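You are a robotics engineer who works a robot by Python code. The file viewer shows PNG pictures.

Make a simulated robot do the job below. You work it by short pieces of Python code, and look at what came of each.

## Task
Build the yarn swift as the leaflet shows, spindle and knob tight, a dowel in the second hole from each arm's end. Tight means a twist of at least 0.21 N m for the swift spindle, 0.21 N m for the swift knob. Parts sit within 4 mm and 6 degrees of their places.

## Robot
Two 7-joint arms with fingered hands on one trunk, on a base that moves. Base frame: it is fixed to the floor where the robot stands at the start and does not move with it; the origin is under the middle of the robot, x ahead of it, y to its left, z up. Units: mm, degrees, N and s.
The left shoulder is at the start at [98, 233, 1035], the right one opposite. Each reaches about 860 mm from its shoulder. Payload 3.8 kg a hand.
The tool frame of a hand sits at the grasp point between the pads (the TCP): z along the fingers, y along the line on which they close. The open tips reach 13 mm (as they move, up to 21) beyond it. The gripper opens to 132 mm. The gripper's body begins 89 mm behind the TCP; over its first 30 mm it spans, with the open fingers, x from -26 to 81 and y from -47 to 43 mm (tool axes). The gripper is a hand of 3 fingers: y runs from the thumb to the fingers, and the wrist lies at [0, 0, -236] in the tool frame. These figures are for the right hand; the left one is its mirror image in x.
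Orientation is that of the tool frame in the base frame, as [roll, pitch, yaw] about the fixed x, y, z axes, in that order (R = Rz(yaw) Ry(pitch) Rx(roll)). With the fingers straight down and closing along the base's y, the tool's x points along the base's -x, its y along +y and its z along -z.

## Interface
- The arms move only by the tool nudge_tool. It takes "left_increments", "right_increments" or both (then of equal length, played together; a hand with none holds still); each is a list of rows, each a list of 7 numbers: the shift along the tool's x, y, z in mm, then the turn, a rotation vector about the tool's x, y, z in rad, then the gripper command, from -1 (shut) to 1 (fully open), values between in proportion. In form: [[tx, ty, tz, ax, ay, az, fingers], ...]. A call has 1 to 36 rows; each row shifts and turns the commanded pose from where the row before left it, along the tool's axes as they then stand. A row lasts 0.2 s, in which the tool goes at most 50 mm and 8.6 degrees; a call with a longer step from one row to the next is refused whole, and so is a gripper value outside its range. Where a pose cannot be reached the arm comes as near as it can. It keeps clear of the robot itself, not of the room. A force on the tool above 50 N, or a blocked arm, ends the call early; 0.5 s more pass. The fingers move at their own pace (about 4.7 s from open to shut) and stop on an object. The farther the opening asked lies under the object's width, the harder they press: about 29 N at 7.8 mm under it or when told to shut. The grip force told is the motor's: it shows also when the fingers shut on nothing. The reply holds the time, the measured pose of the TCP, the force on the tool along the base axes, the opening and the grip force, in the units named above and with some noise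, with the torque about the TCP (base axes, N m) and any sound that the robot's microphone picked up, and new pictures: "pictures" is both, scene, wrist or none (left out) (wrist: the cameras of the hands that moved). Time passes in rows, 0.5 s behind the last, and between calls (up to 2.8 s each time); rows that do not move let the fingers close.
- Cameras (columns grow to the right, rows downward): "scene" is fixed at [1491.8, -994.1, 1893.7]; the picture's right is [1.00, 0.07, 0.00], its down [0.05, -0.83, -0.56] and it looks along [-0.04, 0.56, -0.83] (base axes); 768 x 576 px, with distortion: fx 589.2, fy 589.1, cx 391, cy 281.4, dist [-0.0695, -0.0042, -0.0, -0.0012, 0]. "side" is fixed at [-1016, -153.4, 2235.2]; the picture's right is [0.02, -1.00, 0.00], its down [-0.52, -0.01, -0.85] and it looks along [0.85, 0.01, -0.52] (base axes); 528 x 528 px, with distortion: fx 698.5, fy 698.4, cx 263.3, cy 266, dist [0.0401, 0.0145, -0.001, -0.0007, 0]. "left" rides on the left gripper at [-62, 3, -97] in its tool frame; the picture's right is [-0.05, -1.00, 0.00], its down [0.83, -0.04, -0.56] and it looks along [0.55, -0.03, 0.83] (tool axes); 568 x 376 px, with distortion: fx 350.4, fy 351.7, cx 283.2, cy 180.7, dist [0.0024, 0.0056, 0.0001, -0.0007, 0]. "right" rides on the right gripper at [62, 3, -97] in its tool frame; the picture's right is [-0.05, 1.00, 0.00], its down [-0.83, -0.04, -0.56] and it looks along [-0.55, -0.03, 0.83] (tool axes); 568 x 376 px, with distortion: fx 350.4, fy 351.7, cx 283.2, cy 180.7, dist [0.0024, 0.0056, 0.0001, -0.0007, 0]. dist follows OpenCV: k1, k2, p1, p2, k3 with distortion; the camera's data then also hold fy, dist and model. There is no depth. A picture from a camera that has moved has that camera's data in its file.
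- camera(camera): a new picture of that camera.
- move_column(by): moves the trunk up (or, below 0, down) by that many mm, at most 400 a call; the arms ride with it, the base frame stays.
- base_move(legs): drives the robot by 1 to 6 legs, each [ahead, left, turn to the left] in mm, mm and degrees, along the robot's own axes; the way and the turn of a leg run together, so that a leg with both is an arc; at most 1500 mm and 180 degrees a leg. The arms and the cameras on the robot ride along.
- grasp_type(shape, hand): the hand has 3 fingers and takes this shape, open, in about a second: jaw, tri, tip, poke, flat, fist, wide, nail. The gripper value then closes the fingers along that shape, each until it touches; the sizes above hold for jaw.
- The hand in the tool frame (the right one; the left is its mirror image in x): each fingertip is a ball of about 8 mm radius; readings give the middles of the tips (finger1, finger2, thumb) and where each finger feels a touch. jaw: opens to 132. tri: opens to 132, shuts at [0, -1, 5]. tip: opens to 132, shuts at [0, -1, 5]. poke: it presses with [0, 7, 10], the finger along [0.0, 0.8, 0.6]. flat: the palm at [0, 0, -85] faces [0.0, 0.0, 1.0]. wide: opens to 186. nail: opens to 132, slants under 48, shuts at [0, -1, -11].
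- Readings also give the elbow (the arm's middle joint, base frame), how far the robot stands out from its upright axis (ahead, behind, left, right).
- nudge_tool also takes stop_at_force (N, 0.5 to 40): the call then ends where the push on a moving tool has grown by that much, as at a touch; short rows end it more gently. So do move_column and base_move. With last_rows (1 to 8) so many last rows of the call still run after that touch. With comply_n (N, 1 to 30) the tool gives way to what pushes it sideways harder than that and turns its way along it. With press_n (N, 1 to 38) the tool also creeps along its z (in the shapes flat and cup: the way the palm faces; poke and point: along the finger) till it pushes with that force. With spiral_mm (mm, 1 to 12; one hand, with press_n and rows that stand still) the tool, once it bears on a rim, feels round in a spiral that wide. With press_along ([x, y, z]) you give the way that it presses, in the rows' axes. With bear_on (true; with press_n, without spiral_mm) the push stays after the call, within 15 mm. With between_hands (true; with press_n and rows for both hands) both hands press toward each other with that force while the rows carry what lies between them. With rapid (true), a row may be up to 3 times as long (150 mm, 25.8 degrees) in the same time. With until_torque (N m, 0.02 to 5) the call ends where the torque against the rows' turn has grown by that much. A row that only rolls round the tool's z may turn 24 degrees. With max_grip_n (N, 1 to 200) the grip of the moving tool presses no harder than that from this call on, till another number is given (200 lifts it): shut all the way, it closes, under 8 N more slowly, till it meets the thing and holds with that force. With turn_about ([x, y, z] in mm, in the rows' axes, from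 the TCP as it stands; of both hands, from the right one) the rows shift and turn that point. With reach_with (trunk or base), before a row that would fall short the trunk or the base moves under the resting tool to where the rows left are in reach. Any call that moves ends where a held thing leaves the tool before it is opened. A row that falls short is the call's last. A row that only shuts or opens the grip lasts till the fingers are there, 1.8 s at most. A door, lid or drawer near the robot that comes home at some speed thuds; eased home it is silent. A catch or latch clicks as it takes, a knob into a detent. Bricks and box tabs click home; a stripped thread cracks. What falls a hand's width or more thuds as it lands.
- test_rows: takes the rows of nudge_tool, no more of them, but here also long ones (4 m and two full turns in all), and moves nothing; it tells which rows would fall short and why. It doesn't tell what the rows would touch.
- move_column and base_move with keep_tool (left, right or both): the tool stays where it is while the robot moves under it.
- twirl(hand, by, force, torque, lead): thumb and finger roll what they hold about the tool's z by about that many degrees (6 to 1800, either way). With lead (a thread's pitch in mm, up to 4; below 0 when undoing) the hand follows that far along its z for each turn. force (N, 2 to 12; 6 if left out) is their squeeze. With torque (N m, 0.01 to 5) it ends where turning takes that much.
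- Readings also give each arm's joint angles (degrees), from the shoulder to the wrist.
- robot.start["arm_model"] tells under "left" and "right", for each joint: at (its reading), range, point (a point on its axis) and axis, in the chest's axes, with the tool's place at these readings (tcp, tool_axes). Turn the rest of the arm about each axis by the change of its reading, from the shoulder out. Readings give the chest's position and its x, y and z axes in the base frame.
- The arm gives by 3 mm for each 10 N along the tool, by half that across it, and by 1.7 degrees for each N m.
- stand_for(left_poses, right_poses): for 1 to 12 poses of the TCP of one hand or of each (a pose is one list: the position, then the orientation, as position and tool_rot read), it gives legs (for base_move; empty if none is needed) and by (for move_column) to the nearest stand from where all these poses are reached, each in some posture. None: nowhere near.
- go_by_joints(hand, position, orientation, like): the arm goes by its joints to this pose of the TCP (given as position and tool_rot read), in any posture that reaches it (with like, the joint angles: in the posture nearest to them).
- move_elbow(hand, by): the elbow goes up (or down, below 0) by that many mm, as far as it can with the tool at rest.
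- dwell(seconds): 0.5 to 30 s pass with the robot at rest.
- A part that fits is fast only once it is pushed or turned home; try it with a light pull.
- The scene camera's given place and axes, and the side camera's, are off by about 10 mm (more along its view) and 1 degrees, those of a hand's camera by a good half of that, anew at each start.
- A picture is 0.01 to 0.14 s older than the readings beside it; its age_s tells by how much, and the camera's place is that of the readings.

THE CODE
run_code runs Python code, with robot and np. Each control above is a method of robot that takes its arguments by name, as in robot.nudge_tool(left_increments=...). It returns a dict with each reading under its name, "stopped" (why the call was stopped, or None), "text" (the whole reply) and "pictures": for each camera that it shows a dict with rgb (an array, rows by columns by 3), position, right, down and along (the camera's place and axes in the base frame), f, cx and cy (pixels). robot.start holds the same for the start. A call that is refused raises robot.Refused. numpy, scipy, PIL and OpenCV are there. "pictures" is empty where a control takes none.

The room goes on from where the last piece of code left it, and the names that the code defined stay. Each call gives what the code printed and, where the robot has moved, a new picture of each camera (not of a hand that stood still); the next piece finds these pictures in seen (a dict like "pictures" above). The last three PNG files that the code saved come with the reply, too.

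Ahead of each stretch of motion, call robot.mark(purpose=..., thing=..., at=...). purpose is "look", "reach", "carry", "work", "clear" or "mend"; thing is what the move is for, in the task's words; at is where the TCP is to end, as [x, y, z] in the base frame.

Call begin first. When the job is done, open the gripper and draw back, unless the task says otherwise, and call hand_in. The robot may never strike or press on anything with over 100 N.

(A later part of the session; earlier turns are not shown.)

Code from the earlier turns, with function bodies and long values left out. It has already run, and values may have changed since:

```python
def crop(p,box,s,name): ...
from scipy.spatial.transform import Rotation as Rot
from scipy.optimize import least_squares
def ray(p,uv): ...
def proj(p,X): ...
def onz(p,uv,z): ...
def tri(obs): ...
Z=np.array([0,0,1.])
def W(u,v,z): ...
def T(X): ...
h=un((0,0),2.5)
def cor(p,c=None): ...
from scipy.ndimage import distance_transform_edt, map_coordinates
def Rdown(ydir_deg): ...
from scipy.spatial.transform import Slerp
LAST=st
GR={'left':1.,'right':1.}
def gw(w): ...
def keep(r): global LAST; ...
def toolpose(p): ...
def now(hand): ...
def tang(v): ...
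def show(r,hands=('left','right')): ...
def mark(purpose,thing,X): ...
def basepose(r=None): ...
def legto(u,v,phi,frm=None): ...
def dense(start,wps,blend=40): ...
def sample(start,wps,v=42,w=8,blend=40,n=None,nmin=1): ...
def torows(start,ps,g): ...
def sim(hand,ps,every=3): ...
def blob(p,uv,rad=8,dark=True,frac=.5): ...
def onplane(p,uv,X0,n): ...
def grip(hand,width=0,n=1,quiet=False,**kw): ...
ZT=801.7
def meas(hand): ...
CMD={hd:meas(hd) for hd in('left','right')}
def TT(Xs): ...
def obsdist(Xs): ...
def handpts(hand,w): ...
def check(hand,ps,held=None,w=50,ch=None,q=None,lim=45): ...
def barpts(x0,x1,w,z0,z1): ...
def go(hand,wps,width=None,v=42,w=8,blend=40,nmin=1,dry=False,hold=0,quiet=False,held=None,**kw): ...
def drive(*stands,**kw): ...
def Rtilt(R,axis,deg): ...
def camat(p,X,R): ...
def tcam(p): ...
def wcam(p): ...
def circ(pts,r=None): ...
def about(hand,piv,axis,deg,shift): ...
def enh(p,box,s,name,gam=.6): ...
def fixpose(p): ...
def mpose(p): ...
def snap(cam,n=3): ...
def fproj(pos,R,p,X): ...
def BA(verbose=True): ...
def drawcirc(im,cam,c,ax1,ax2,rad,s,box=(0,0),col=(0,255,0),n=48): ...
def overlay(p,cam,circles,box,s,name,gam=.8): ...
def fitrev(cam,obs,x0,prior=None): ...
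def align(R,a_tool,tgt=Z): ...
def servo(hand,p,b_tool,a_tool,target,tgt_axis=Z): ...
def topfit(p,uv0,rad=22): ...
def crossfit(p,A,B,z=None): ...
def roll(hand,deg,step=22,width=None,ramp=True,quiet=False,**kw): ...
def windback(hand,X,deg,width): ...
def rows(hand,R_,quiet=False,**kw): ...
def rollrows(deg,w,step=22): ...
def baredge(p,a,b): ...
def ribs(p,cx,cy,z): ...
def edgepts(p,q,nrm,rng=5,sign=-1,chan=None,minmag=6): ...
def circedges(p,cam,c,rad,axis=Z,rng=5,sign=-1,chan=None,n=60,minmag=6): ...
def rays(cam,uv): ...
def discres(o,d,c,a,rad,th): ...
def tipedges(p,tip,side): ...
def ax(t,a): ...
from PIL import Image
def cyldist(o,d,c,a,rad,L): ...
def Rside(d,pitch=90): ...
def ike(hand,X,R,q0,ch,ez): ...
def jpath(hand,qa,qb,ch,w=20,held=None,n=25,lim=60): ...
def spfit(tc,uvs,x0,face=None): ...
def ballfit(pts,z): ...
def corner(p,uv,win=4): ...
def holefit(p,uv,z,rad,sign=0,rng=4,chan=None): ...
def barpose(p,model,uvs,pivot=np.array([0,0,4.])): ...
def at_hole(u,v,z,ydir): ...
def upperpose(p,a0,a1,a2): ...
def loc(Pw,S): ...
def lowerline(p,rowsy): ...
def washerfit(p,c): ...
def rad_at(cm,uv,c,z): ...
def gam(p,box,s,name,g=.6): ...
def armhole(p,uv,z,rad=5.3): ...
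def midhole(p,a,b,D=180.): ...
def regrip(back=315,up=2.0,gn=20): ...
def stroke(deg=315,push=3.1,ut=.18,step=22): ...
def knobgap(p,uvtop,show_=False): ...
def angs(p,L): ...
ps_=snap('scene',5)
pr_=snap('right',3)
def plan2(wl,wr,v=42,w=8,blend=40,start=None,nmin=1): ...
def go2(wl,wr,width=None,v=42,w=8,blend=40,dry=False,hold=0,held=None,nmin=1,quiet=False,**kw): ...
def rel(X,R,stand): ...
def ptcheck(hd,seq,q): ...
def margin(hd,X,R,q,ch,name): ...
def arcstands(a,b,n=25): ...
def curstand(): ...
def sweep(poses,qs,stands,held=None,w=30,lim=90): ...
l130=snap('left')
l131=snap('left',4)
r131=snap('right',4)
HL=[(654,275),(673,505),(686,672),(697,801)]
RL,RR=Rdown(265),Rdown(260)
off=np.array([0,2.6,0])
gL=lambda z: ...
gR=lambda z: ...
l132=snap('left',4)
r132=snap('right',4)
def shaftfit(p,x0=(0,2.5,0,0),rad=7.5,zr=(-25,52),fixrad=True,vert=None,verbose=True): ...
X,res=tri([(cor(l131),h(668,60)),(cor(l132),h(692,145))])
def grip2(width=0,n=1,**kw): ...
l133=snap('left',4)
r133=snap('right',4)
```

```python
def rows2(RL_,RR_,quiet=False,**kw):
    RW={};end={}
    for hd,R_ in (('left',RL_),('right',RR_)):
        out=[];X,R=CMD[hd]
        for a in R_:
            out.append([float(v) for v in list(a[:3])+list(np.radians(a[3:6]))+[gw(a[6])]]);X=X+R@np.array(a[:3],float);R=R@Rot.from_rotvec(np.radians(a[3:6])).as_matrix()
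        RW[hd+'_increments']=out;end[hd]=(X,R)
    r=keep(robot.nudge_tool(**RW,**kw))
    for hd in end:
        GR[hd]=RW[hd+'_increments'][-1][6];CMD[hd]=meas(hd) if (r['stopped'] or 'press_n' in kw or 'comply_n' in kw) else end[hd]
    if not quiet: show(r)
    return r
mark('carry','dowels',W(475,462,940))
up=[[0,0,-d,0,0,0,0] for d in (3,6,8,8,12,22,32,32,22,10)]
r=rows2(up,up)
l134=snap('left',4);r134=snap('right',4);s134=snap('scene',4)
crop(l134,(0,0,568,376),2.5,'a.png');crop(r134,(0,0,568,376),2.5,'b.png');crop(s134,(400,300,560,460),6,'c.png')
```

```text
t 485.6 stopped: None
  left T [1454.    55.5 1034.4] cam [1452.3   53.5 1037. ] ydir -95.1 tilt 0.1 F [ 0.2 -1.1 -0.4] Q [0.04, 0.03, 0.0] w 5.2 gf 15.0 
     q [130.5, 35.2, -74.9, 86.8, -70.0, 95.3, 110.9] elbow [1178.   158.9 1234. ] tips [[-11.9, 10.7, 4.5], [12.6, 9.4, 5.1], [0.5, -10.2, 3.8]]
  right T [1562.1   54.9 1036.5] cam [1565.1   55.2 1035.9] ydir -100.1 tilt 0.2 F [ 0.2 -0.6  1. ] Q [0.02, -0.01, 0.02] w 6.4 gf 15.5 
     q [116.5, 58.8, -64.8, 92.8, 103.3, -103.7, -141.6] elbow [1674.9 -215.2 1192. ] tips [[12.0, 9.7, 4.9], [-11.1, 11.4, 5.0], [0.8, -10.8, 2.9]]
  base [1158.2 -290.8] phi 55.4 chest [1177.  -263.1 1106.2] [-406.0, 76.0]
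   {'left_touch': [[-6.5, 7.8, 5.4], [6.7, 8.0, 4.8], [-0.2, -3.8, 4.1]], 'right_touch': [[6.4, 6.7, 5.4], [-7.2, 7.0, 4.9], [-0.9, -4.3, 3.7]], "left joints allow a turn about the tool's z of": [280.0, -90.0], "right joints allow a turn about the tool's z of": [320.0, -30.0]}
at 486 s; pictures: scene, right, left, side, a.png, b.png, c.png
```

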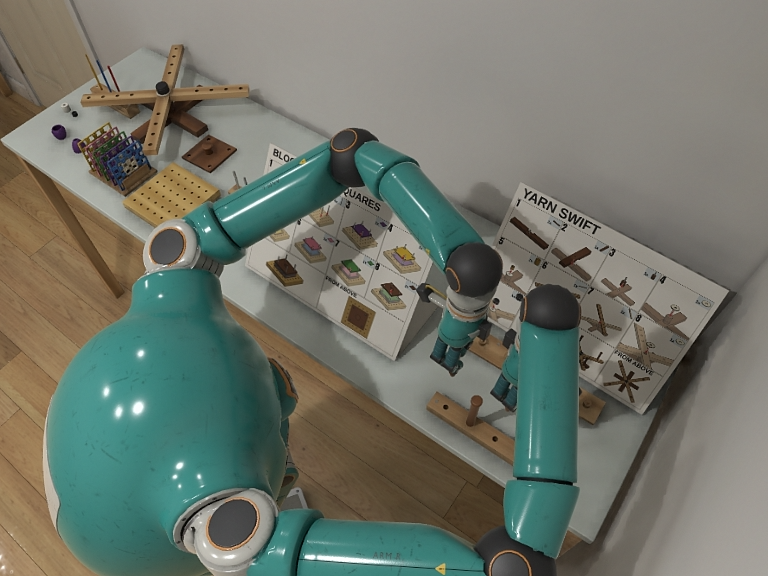

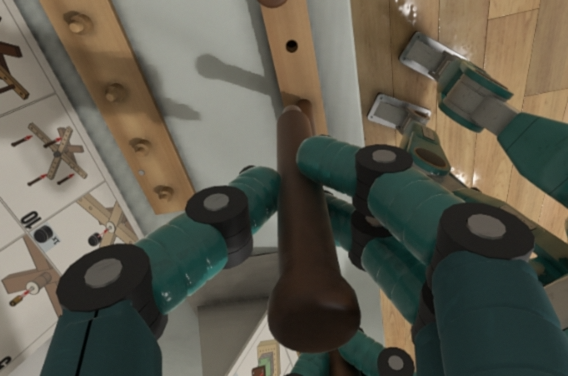

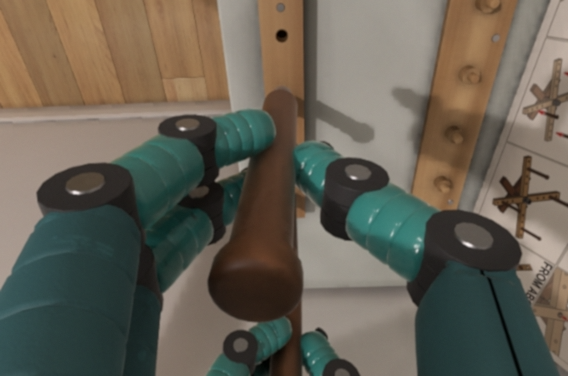

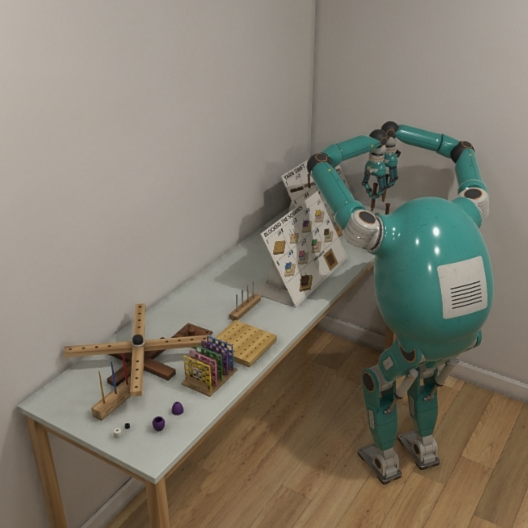

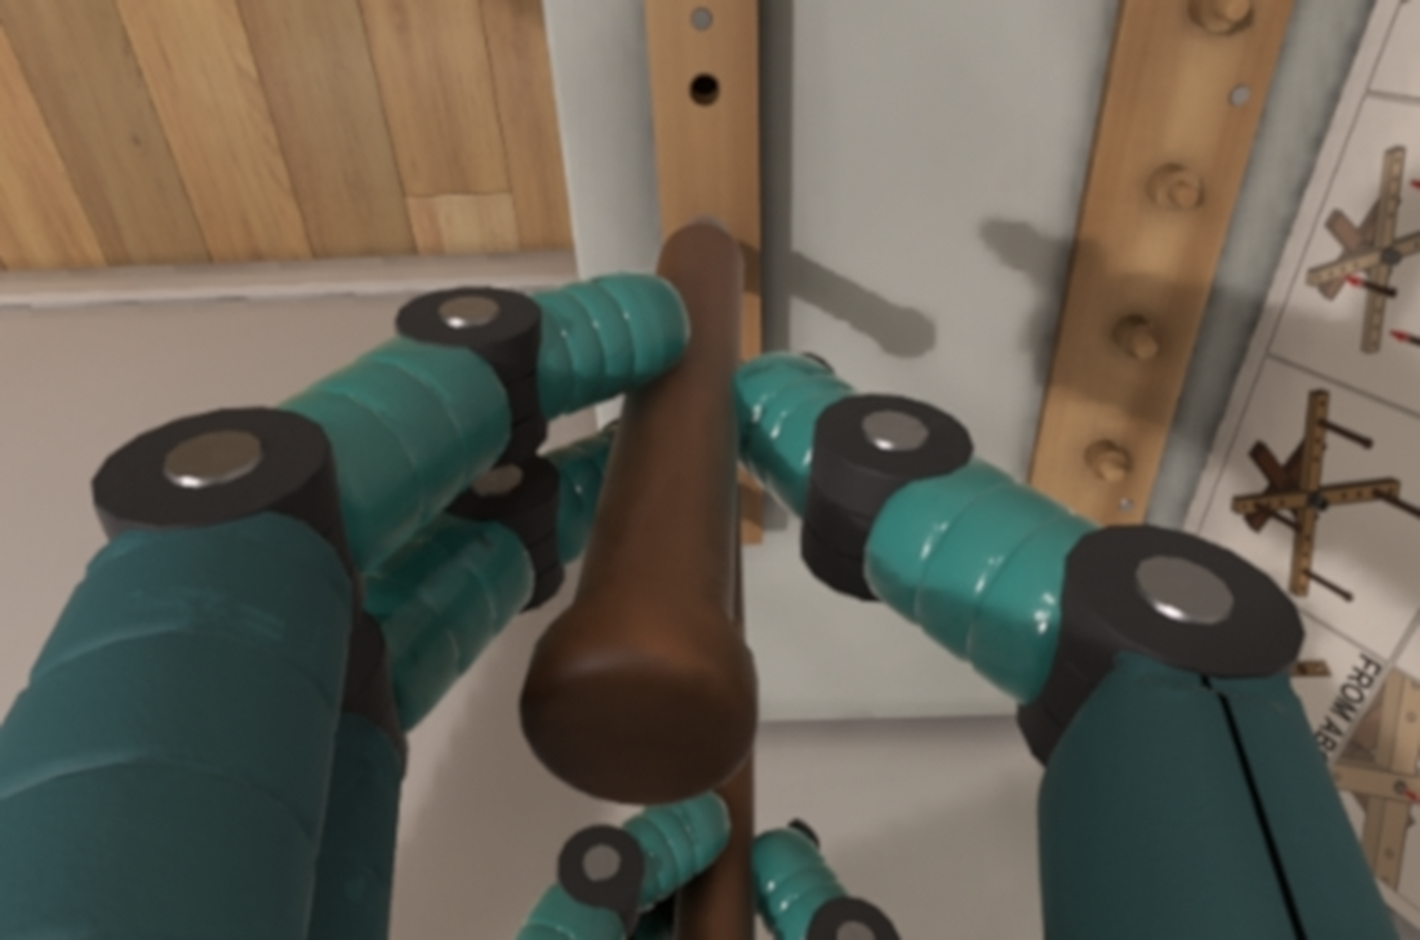

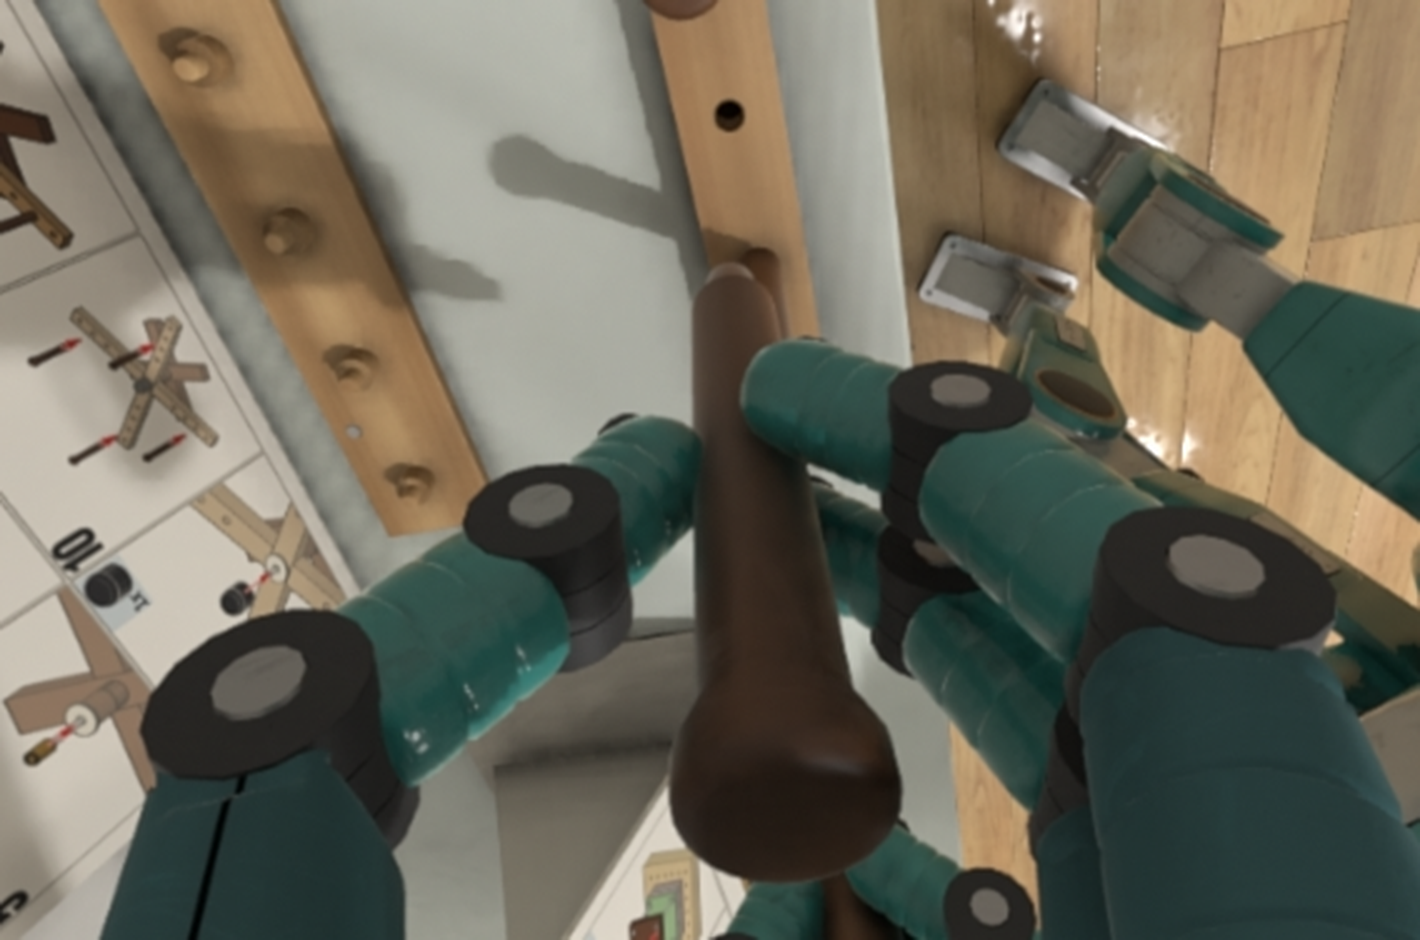

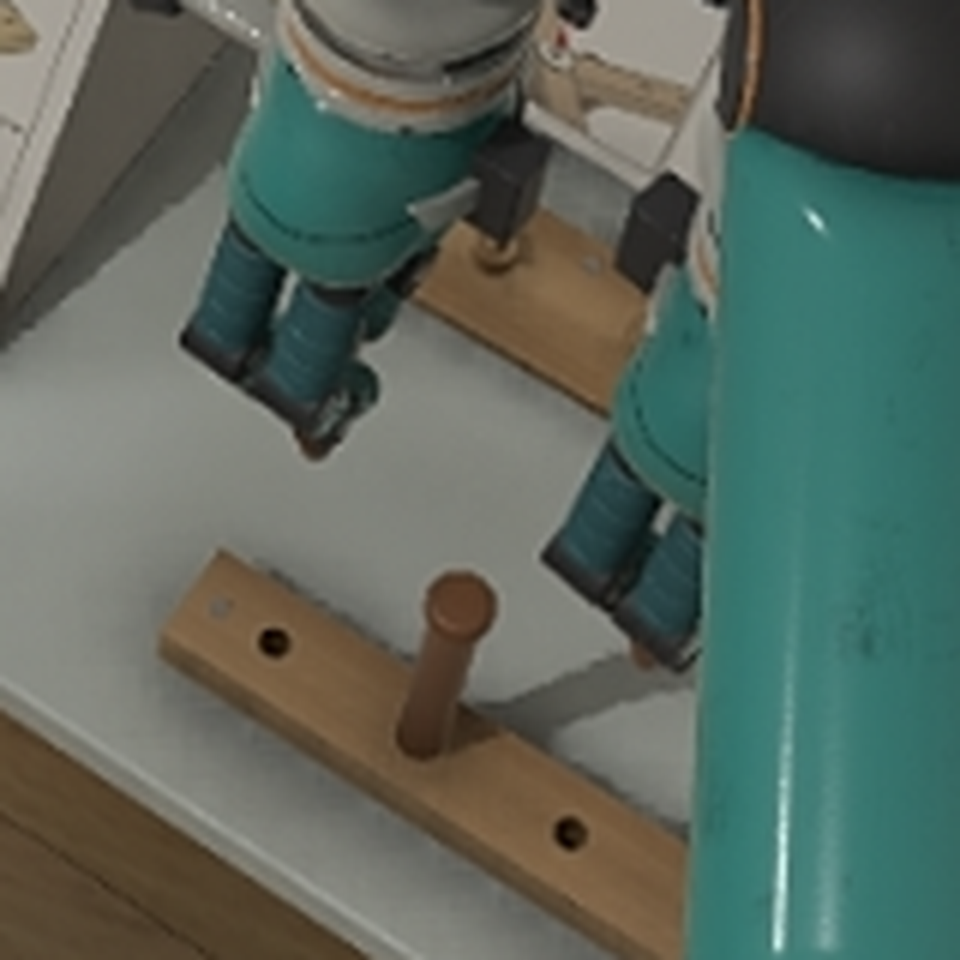

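```python
d134=snap('side',8)
crop(d134,(350,165,410,225),16,'c.png')
for p in (l134,r134):
    X,R=toolpose(p);print([((proj(cor(d134),X+R@[0,1,z])[0]-[350,165]+.5)*16).round().tolist() for z in (5,13,56,75)])
DOW=np.array([[0,2,z,8] for z in (20,40,60,72)],float)
SITE1=(360,-200,95)
sweep({hd:meas(hd) for hd in CMD},{hd:LAST[hd+'_joint angles'] for hd in CMD},[(470,-305,55),SITE1],held=DOW,w=8)
sweep({hd:meas(hd) for hd in CMD},{hd:LAST[hd+'_joint angles'] for hd in CMD},[(520,-305,55),SITE1],held=DOW,w=8)
crop(l134,(250,70,310,130),16,'a.png');crop(r134,(260,90,320,150),16,'b.png')
print(armhole(l134,h(704,89),ZT+22),armhole(r134,h(730,115),ZT+22))
X,res=tri([(cor(l134),h(701,18)),(cor(l132),h(692,145))]);print('screw',T(X),res)
```

```text
[[374.0, 511.0], [372.0, 540.0], [359.0, 694.0], [354.0, 761.0]]
[[551.0, 354.0], [549.0, 382.0], [534.0, 533.0], [528.0, 599.0]]
left e 0.0 [((26, 0), ('held', 'dowels')), ((68, 42), ('held', 'squares'))]
right e 0.0 [((26, 0), ('held', 'dowels')), ((69, 36), ('held', 'rods')), ((83, 29), ('held', 'leafB')), ((88, 0), ('arm', 'wallR'))]
base v max -200
left e 0.0 [((26, 0), ('held', 'dowels')), ((73, 43), ('held', 'squares'))]
right e 0.0 [((26, 0), ('held', 'dowels')), ((53, 30), ('held', 'leafB')), ((62, 37), ('held', 'rods')), ((66, 30), ('hand', 'leafB')), ((88, 0), ('arm', 'wallR'))]
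base v max -200
(array([1557.1, -537.4,  823.7]), np.float64(4.874184790174782)) (array([1652. , -594.1,  823.7]), np.float64(5.01114763304703))
screw [1430.3   51.8  822.4] [0.3, 0.3]
at 486 s; pictures: c.png, a.png, b.png
```

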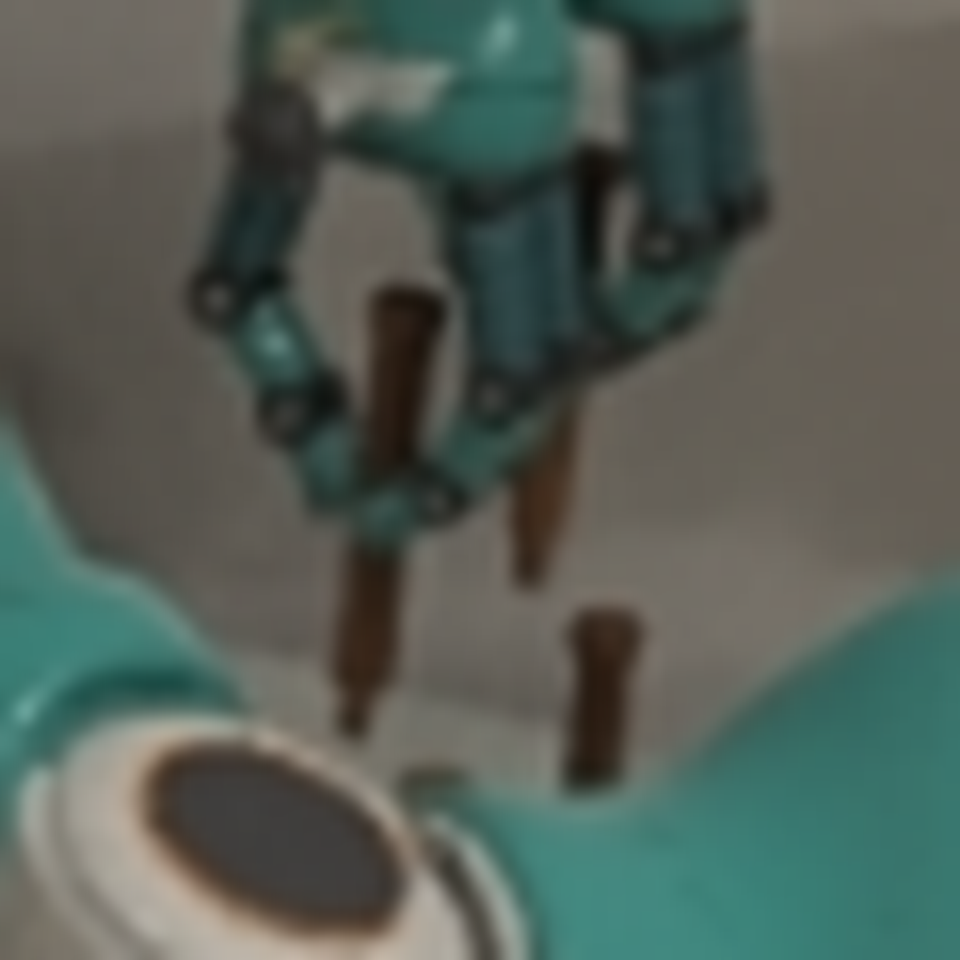

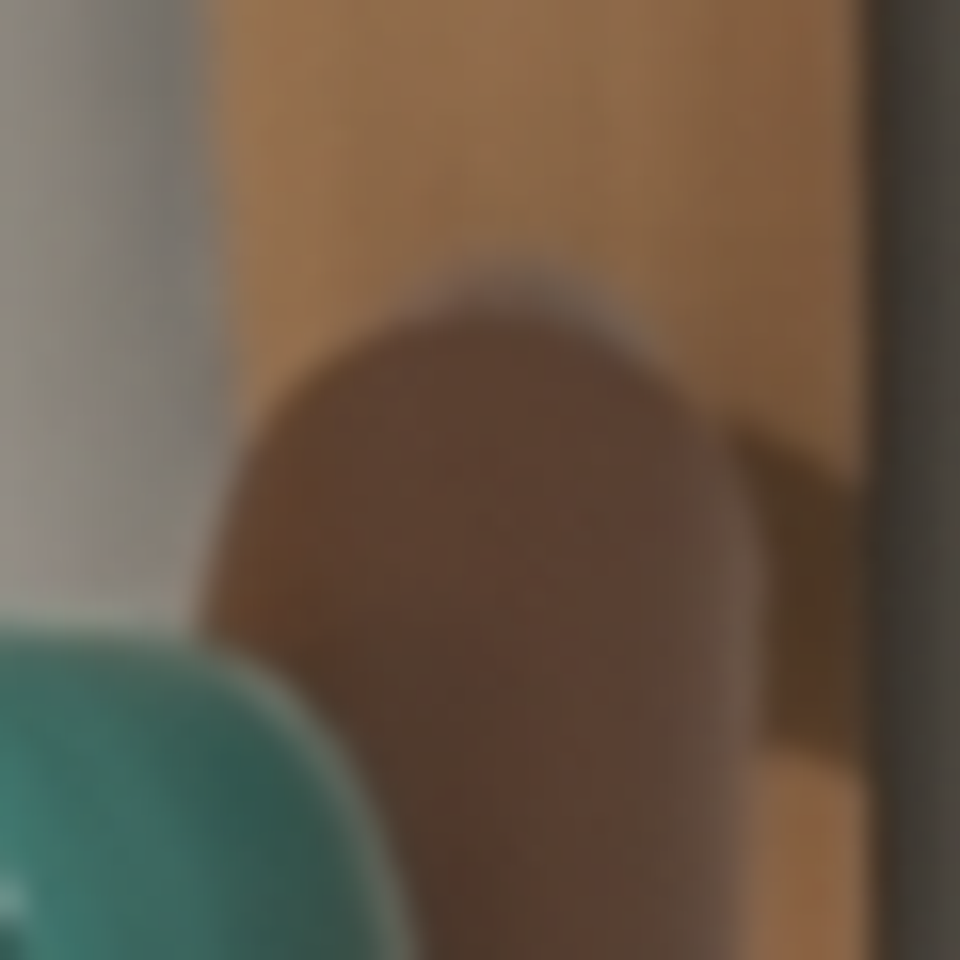

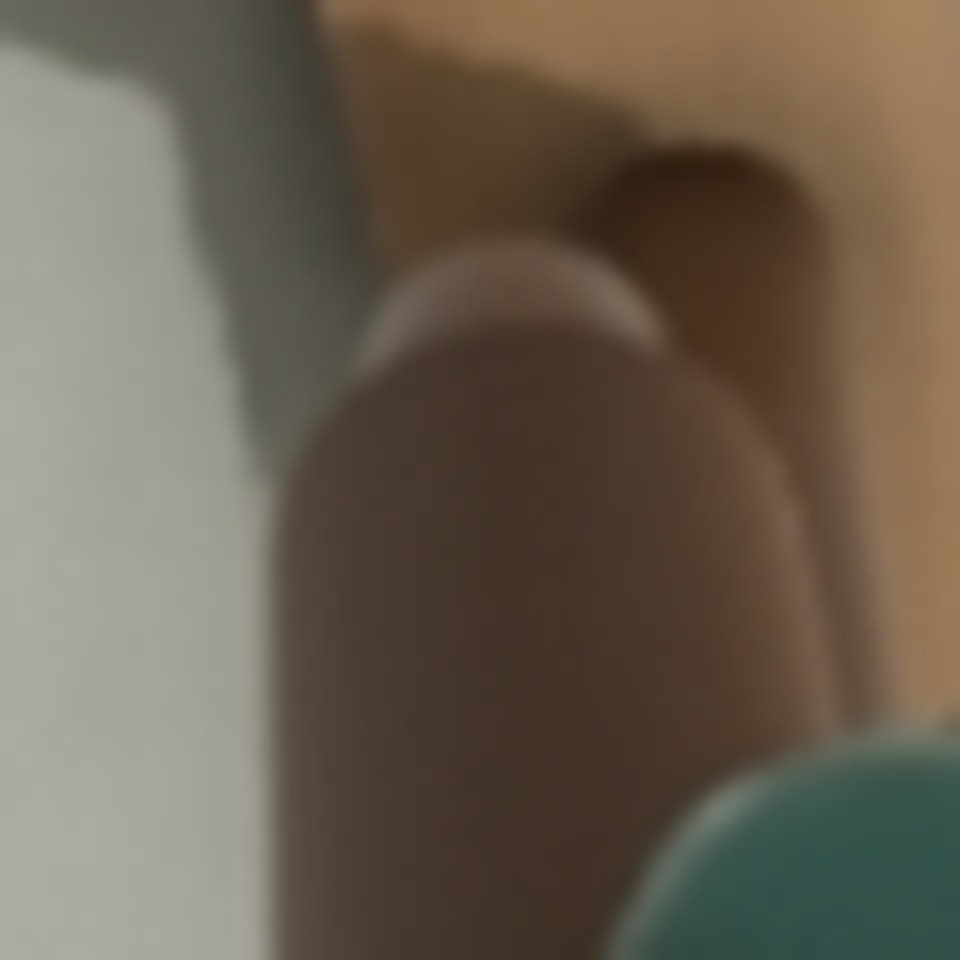

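```python
r=drive((490,-305,55),SITE1)
l135=snap('left',4);r135=snap('right',4)
crop(l135,(0,0,568,376),2.5,'a.png');crop(r135,(0,0,568,376),2.5,'b.png')
```

```text
t 492.8 stopped: None
  left T [ 368.3  246.  1037.1] cam [ 368.3  243.6 1035.8] ydir -56.0 tilt 0.2 F [-0.1 -0.4  0.2] Q [-0.01, -0.01, 0.03] w 5.4 gf 15.0 
     q [130.5, 35.2, -74.9, 86.7, -70.0, 95.3, 110.8] elbow [  85.4  152.3 1232.9] tips [[-11.9, 10.7, 4.5], [12.6, 9.4, 5.1], [0.5, -10.2, 3.8]]
  right T [ 455.5  313.7 1035.1] cam [ 455.2  315.8 1036.2] ydir -60.9 tilt 0.2 F [-0.3 -0.3  1.1] Q [0.02, 0.02, -0.02] w 6.4 gf 15.4 
     q [116.5, 58.8, -64.7, 92.9, 103.3, -103.7, -141.5] elbow [ 709.2  179.8 1195.3] tips [[12.0, 9.7, 4.9], [-11.1, 11.4, 5.0], [0.8, -10.8, 2.9]]
  base [ 358.7 -206.8] phi 94.8 chest [ 354.7 -176.2 1106. ] [-405.0, 76.0]
   {'left_touch': [[-7.7, 7.7, 5.0], [6.1, 7.6, 4.2], [-0.1, -4.3, 4.2]], 'right_touch': [[7.1, 7.3, 5.0], [-8.3, 7.0, 5.2], [-0.1, -4.3, 3.4]]}
at 493 s; pictures: scene, right, left, side, a.png, b.png
```

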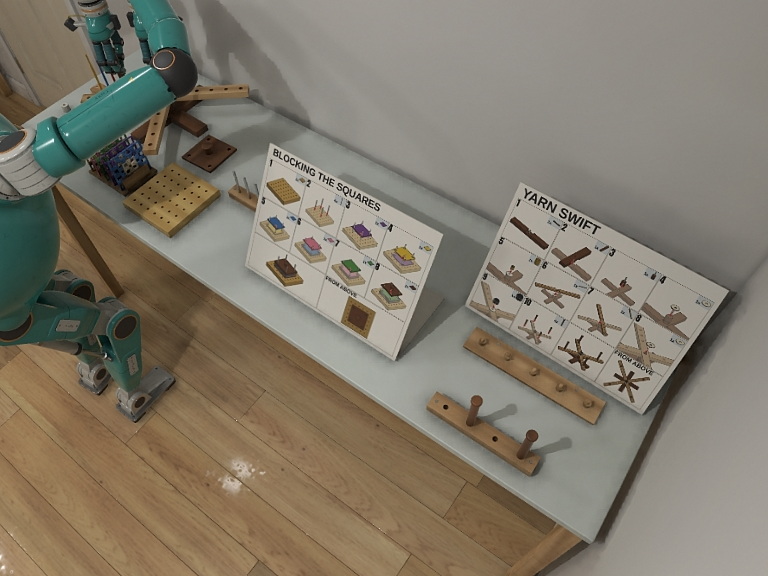

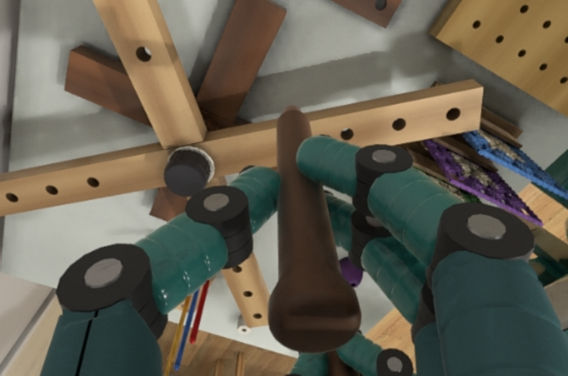

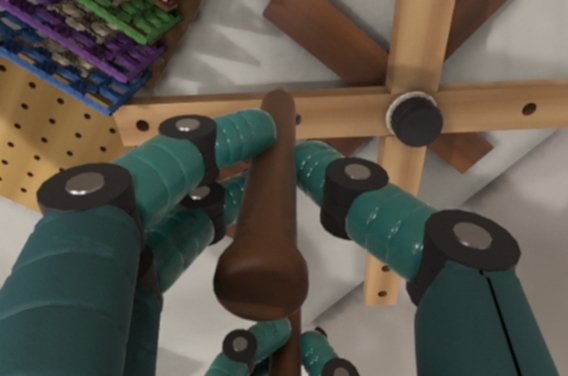

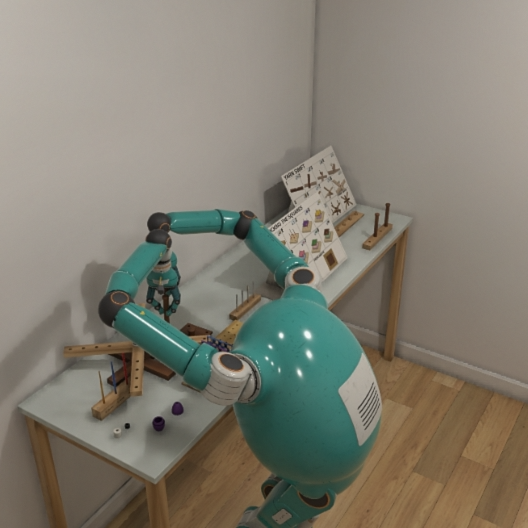

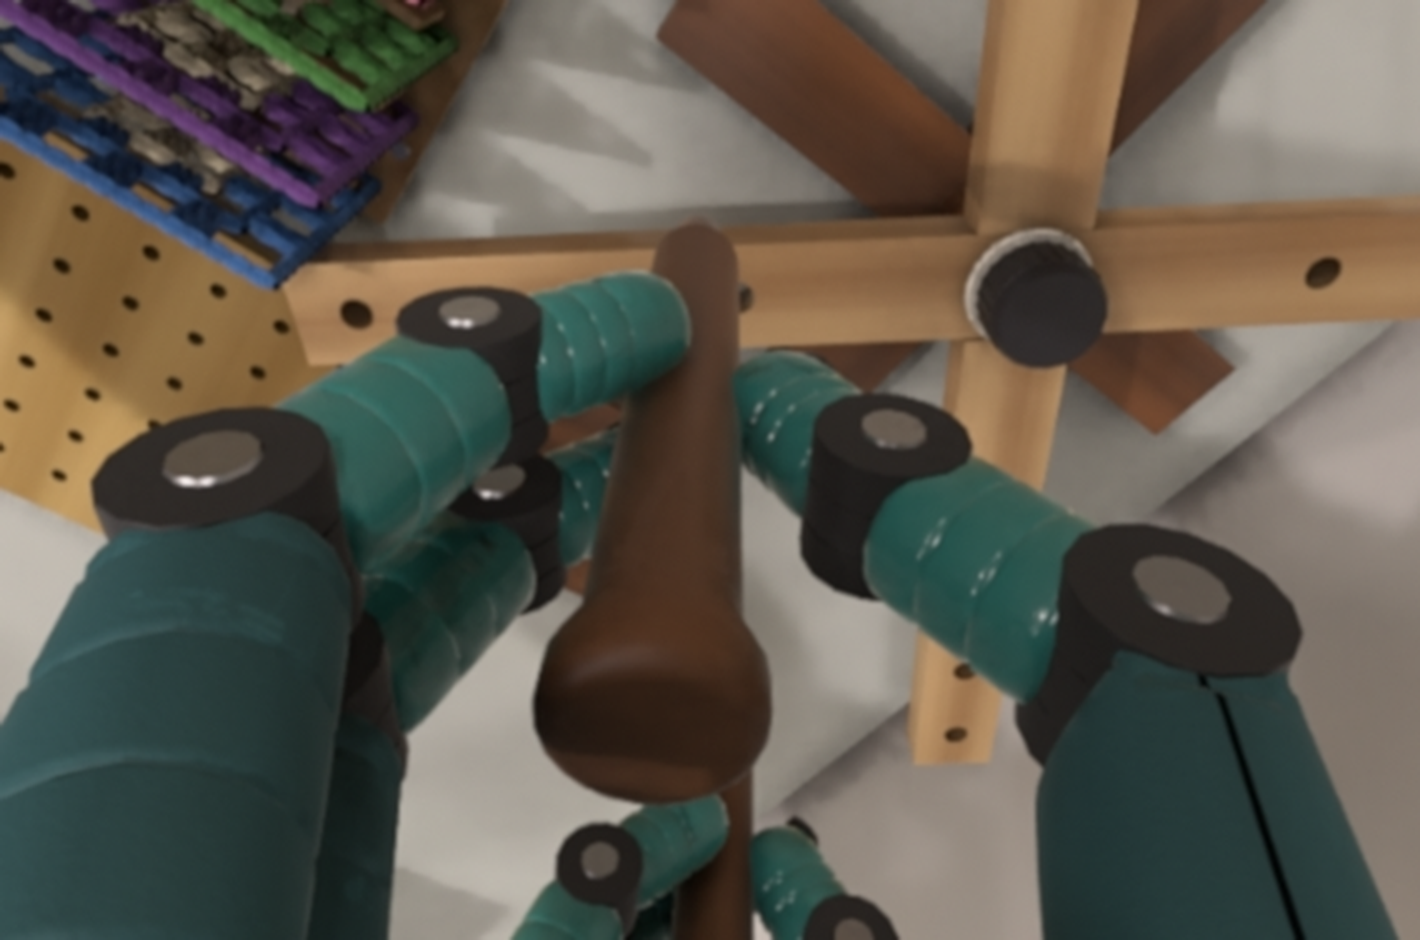

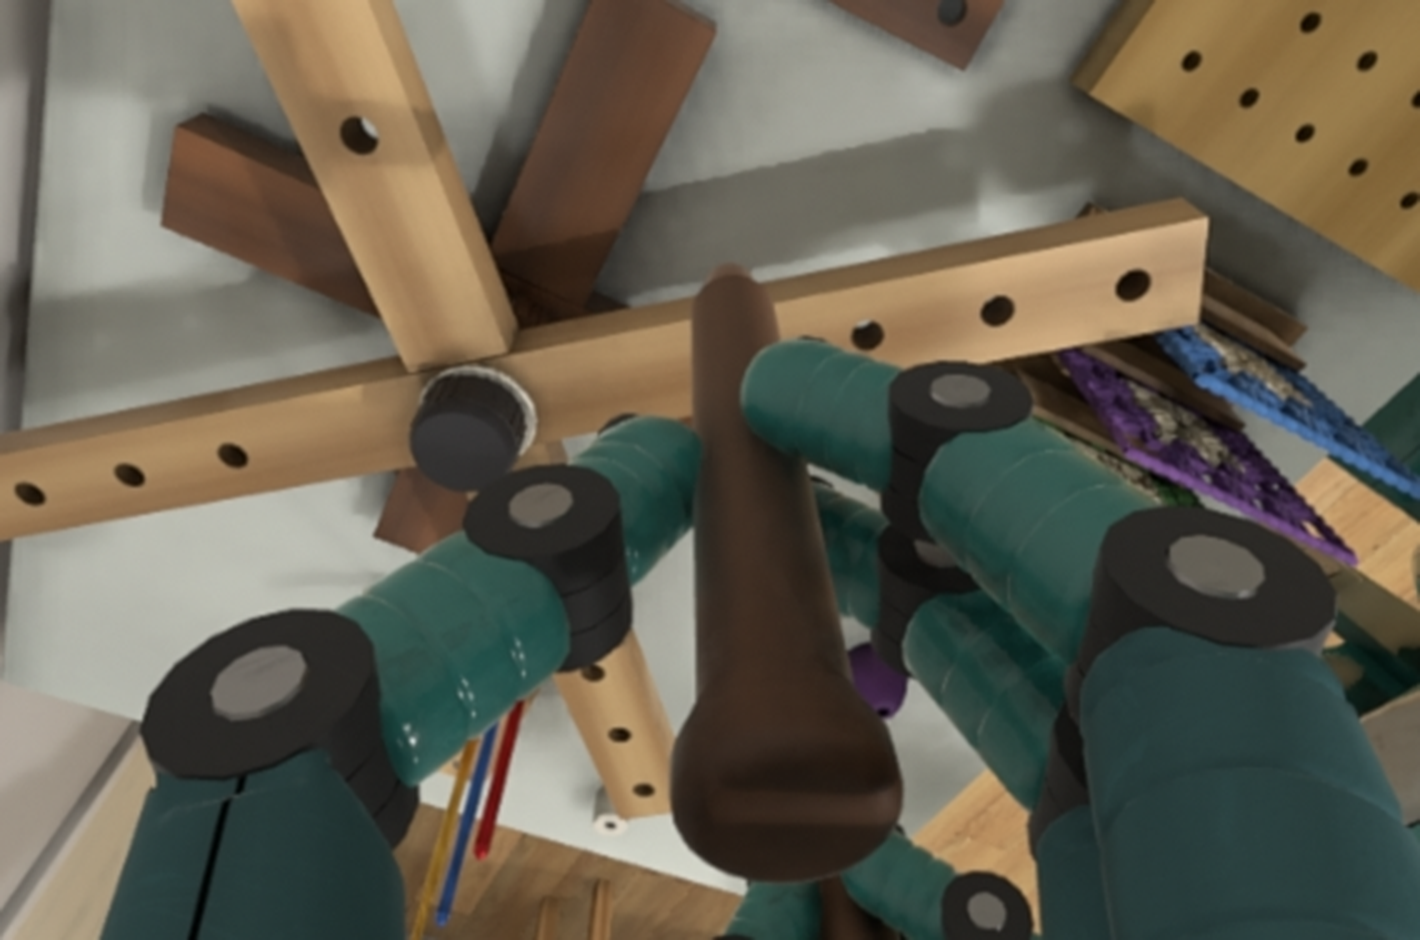

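```python
def onzt(cm,uv,z):
    o,d=ray(cm,uv);return o+d*(z-o[2])/d[2]
def edg(p,q,nrm,rng,minmag=3):
    "edges by colour distance from the inside colour"
    im=p['rgb'].astype(float);t=np.arange(-rng,rng+.01,.25);out=[]
    for a,n in zip(q,nrm):
        xy=a+t[:,None]*n
        if xy.min()<1 or xy[:,0].max()>566 or xy[:,1].max()>374: continue
        v=np.array([map_coordinates(im[...,k],[xy[:,1],xy[:,0]],order=1) for k in range(3)]).T
        if (v[:,1]-v[:,0]).max()>12: continue
        d=np.convolve(np.gradient(v.mean(1),.25),np.hanning(9)/np.hanning(9).sum(),'same');k=np.argmax(d[3:-3])+3
        if d[k]<minmag or k in(3,len(t)-4): continue
        o=(d[k-1]-d[k+1])/(2*(d[k-1]-2*d[k]+d[k+1])-1e-9);out.append(a+(t[k]+.25*o)*n)
    return np.array(out)
def arcfit(p,c0,rad,angs_,rngs=(5,3,2.5),free=False):
    cm=tcam(p);sx=-1 if p['cam']=='left' else 1;c=np.array(c0,float);a=np.radians(angs_);D=np.c_[sx*np.cos(a),np.sin(a),0*a]
    for rng in rngs:
        q=proj(cm,c+rad*D);tg=proj(cm,c+rad*D+.1*np.cross([0,0,1],D))-q;nr=np.c_[tg[:,1],-tg[:,0]];nr/=np.linalg.norm(nr,axis=1)[:,None];nr*=np.sign(((q-proj(cm,c))*nr).sum(1))[:,None]
        E=edg(p,q,nr,rng);P=np.array([onzt(cm,e_,c[2]) for e_ in E])[:,:2]
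        if free:
            s=least_squares(lambda x:np.linalg.norm(P-x[:2],axis=1)-x[2],np.r_[c[:2],rad],loss='cauchy',f_scale=.1);rad=s.x[2]
        else: s=least_squares(lambda x:np.linalg.norm(P-x,axis=1)-rad,c[:2],loss='cauchy',f_scale=.1)
        c[:2]=s.x[:2]
    return c,round(rad,2),len(P),np.median(abs(s.fun)).round(2)
SA=np.r_[np.arange(-95,-39,4),np.arange(40,96,4)]
np.set_printoptions(precision=2)
print('ref',arcfit(l132,[0,2.6,56.3],7.5,np.arange(-90,90,4),free=True))
for p,z in ((l134,56.3),(l135,56.3),(r134,57.5),(r135,57.5)):
    print(p['cam'],arcfit(p,[0,2,z],7.5,SA,free=True),arcfit(p,[0,2,z],7.6,SA))
for p,a,z in ((l132,(683.5,688),-47.4),(l135,(653,698),-47.4),(r132,(761,783),-46.2),(r135,(786.5,780),-46.2)):
    print(p['cam'],onzt(tcam(p),h(*a),z))
for p,a in ((r135,(359,135)),(r135,(619,734)),(r135,(592,672)),(r135,(643,790)),(r135,(997,311)),(r135,(30,493)),(l135,(963,671)),(l135,(955,735)),(l135,(356,314)),(l135,(1323,272))):
    c=T(onz(cor(p),h(*a),ZT+81.1));print(p['cam'],c,np.hypot(c[0]-347.5,c[1]-350).round(1),np.degrees(np.arctan2(c[1]-350,c[0]-347.5)).round(1))
```

```text
ref (array([-0.44,  2.58, 56.3 ]), np.float64(7.91), 34, np.float64(0.04))
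left (array([-0.26,  2.49, 56.3 ]), np.float64(7.39), 23, np.float64(0.06)) (array([ 0.43,  2.62, 56.3 ]), 7.6, 20, np.float64(0.06))
left (array([ 0.3,  3. , 56.3]), np.float64(8.0), 28, np.float64(0.05)) (array([-0.45,  3.02, 56.3 ]), 7.6, 28, np.float64(0.08))
right (array([-0.79,  1.25, 57.5 ]), np.float64(7.28), 16, np.float64(0.04)) (array([-1.24,  1.4 , 57.5 ]), 7.6, 25, np.float64(0.1))
right (array([-0.78,  1.59, 57.5 ]), np.float64(7.56), 25, np.float64(0.06)) (array([-0.83,  1.59, 57.5 ]), 7.6, 26, np.float64(0.09))
left [ -0.64   2.66 -47.4 ]
left [  0.81   5.4  -47.4 ]
right [ -0.67   2.86 -46.2 ]
right [ -0.31   5.24 -46.2 ]
right [417.36 408.03 882.8 ] 90.8 39.7
right [216.41 243.1  882.8 ] 169.2 -140.8
right [247.4  268.62 882.8 ] 129.0 -140.9
right [184.97 217.43 882.8 ] 209.7 -140.8
right [454.08 218.4  882.8 ] 169.3 -51.0
right [241.97 481.95 882.8 ] 169.0 128.7
left [478.   457.37 882.8 ] 169.0 39.4
left [508.65 483.67 882.8 ] 209.4 39.7
left [478.56 186.94 882.8 ] 209.2 -51.2
left [288.53 419.55 882.8 ] 91.2 130.3
at 493 s; pictures: none, as the robot has not moved
```

```python
s135=snap('scene',5)
ims=[np.array(Image.fromarray(p['rgb']).crop((130,70,270,170)).resize((700,500),Image.LANCZOS)) for p in (ps_,s134,s135)]
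df=np.clip(128+3*(ims[2].astype(int)-ims[0]),0,255).astype(np.uint8)
Image.fromarray(np.vstack([np.hstack(ims[:2]),np.hstack([ims[2],df])])).save('c.png')
angs(r135,[('lowbase r edge',(715,33),(606,252),24),('upbase far edge',(162,224),(368,314),24),('upper arm',(30,493),(1133,285),81.1),('lower arm',(359,135),(643,790),81.1)])
angs(l135,[('upbase',(659,38),(1156,433),24),('upper arm',(356,314),(1323,272),81.1)])
angs(pr_,[('lower arm',(286*1.25,28*1.25),(1101*1.25,404*1.25),81.1)])
angs(l130,[('upper arm',(139*2.5,58*2.5),(352*2.5,28*2.5),81.1)])
```

```text
lowbase r edge 178.0 [476.99 327.83] [394.01 330.65]
upbase far edge -91.1 [331.45 477.51] [330.06 402.38]
upper arm -51.2 [241.97 481.95] [479.55 186.92]
lower arm -140.6 [417.36 408.03] [184.97 217.43]
upbase 90.1 [364.47 220.94] [364.15 475.01]
upper arm 129.2 [478.56 186.94] [288.53 419.55]
lower arm 39.4 [276.02 294.25] [508.3  485.15]
upper arm 129.0 [477.42 185.89] [401.71 279.38]
at 493 s; pictures: c.png
```

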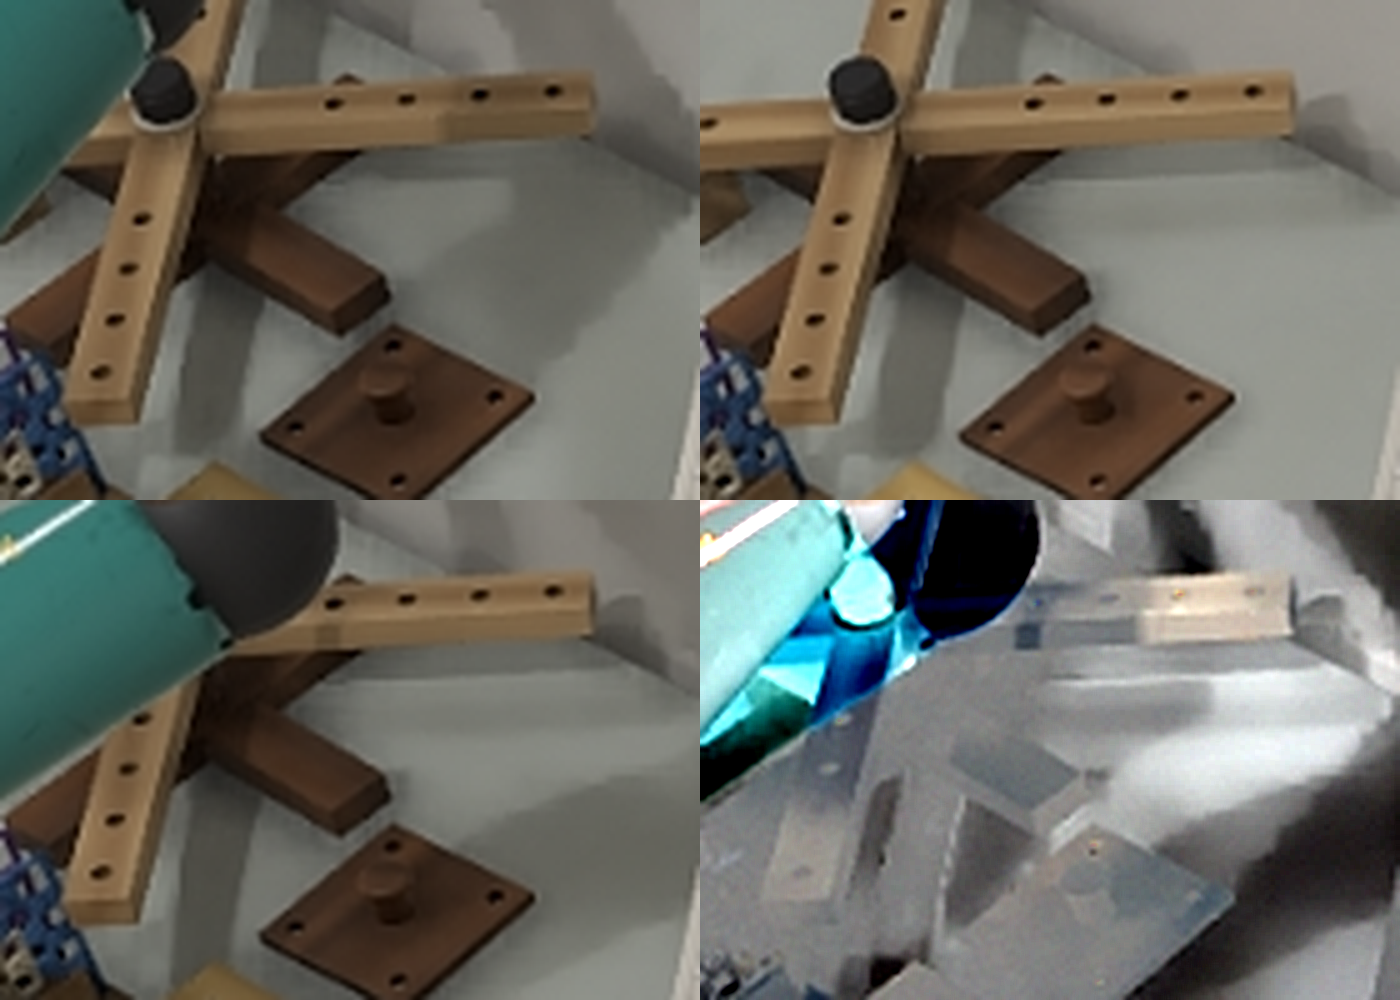

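```python
unit=lambda v:np.array(v,float)/np.linalg.norm(v)
ZH=ZT+81.1
tipL,axL=np.array([0,2.7,71.]),unit([0.9,2.3,-103.7])
tipR,axR=np.array([-1.4,1.1,72.3]),unit([1.0,3.6,-103.7])
def over(tip,ax,yd,target):
    R=align(Rdown(yd),ax,Z);return target-R@tip,R
bL=over(tipL,axL,222,W(216.2,242.7,ZH+25));bR=over(tipR,axR,222,W(478.3,457.5,ZH+25))
def via(hd,b,dz=28,f=.8):
    X,R=CMD[hd];Rm=Slerp([0,1],Rot.from_matrix(np.array([R,b[1]])))(f).as_matrix();P=X+f*(b[0]-X);P[2]=b[0][2]+dz;return P,Rm
wl=[via('left',bL),bL];wr=[via('right',bR),bR]
go2(wl,wr,dry=True,held=DOW)
go2(wl+[(bL[0]-42*Z,None)],wr+[(bR[0]-42*Z+W(468,470,0)-W(478,457,0),None)],dry=True,held=DOW)
print(bL[1]@axL,bR[1]@axR)
```

```text
ikerr 0.1 q [114.  57. -68. 105. -77.  98.  22.] elbow [ -46.22  123.88 1174.93] [((31, 29), ('hand', 'needles')), ((36, 29), ('held', 'needles'))]
ikerr 0.3 q [117.  43. -74.  46.  96. -99. -98.] elbow [ 625.19  205.87 1169.9 ] [((36, 27), ('hand', 'wall')), ((41, 27), ('arm', 'wall'))]
12 min tcp gap 120.0 every row is in reach
ikerr 0.3 q [110.  56. -70. 107. -81.  94.  23.] elbow [ -49.39  125.62 1154.36] [((19, 30), ('hand', 'needles')), ((32, 31), ('held', 'needlerack')), ((36, 31), ('held', 'needles'))]
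ikerr 0.3 q [ 114.   38.  -75.   40.   95.  -96. -101.] elbow [ 604.65  210.69 1148.35] [((23, 30), ('hand', 'wall')), ((29, 30), ('arm', 'wall'))]
13 min tcp gap 120.0 every row is in reach
[-0.  0.  1.] [ 0. -0.  1.]
at 493 s; pictures: scene, side
```

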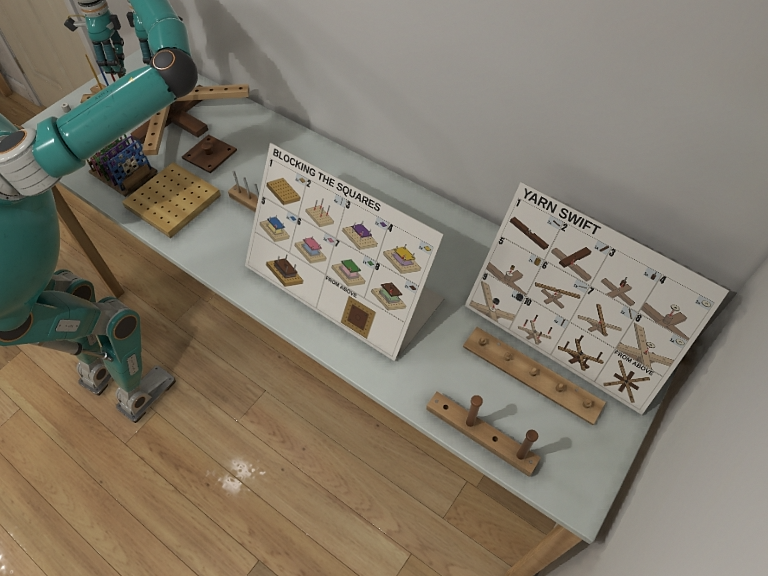

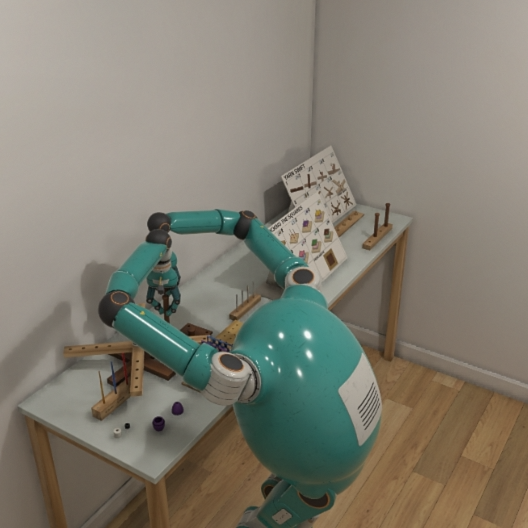

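```python
mark('carry','dowels',bR[0]-40*Z)
r=go2(wl,wr,v=30,w=8)
l136=snap('left',4);r136=snap('right',4)
crop(l136,(0,0,568,376),2.5,'a.png');crop(r136,(0,0,568,376),2.5,'b.png')
```

```text
t 495.5 stopped: None
  left T [216.12 246.87 978.1 ] cam [216.32 245.28 978.51] ydir -137.9 tilt 1.3 F [-0.81  0.56 -0.8 ] Q [0.01, 0.02, 0.02] w 5.4 gf 14.6 
     q [113.0, 56.6, -67.0, 105.0, -77.7, 98.1, 22.4] elbow [ -46.08  127.63 1173.1 ] tips [[-11.9, 10.7, 4.5], [12.6, 9.4, 5.1], [0.5, -10.2, 3.8]]
  right T [478.1 458.6 978.1] cam [479.37 457.34 980.32] ydir -138.0 tilt 2.1 F [ 1.08 -0.05 -0.1 ] Q [-0.02, 0.03, 0.02] w 6.5 gf 14.8 
     q [116.2, 42.8, -72.1, 46.2, 95.1, -99.9, -97.5] elbow [ 623.26  207.25 1168.7 ] tips [[12.0, 9.7, 4.9], [-11.4, 10.4, 5.0], [0.8, -10.8, 2.9]]
  base [ 358.25 -206.74] phi 94.8 chest [ 353.56 -175.35 1106.  ] [-405.0, 76.0]
   {'left_touch': [[-7.2, 7.0, 4.8], [7.2, 7.7, 4.6], [0.1, -3.8, 3.9]], 'right_touch': [[6.6, 6.5, 4.4], [-7.0, 6.9, 5.4], [0.1, -4.1, 4.1]], "left joints allow a turn about the tool's z of": [190.0, -150.0], "right joints allow a turn about the tool's z of": [270.0, -70.0]}
    left target [218.96 246.02 978.72] meas [216.22 246.08 978.3 ]
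    right target [481.45 459.39 980.03] meas [478.74 457.97 979.21]
at 496 s; pictures: scene, right, left, side, a.png, b.png
```

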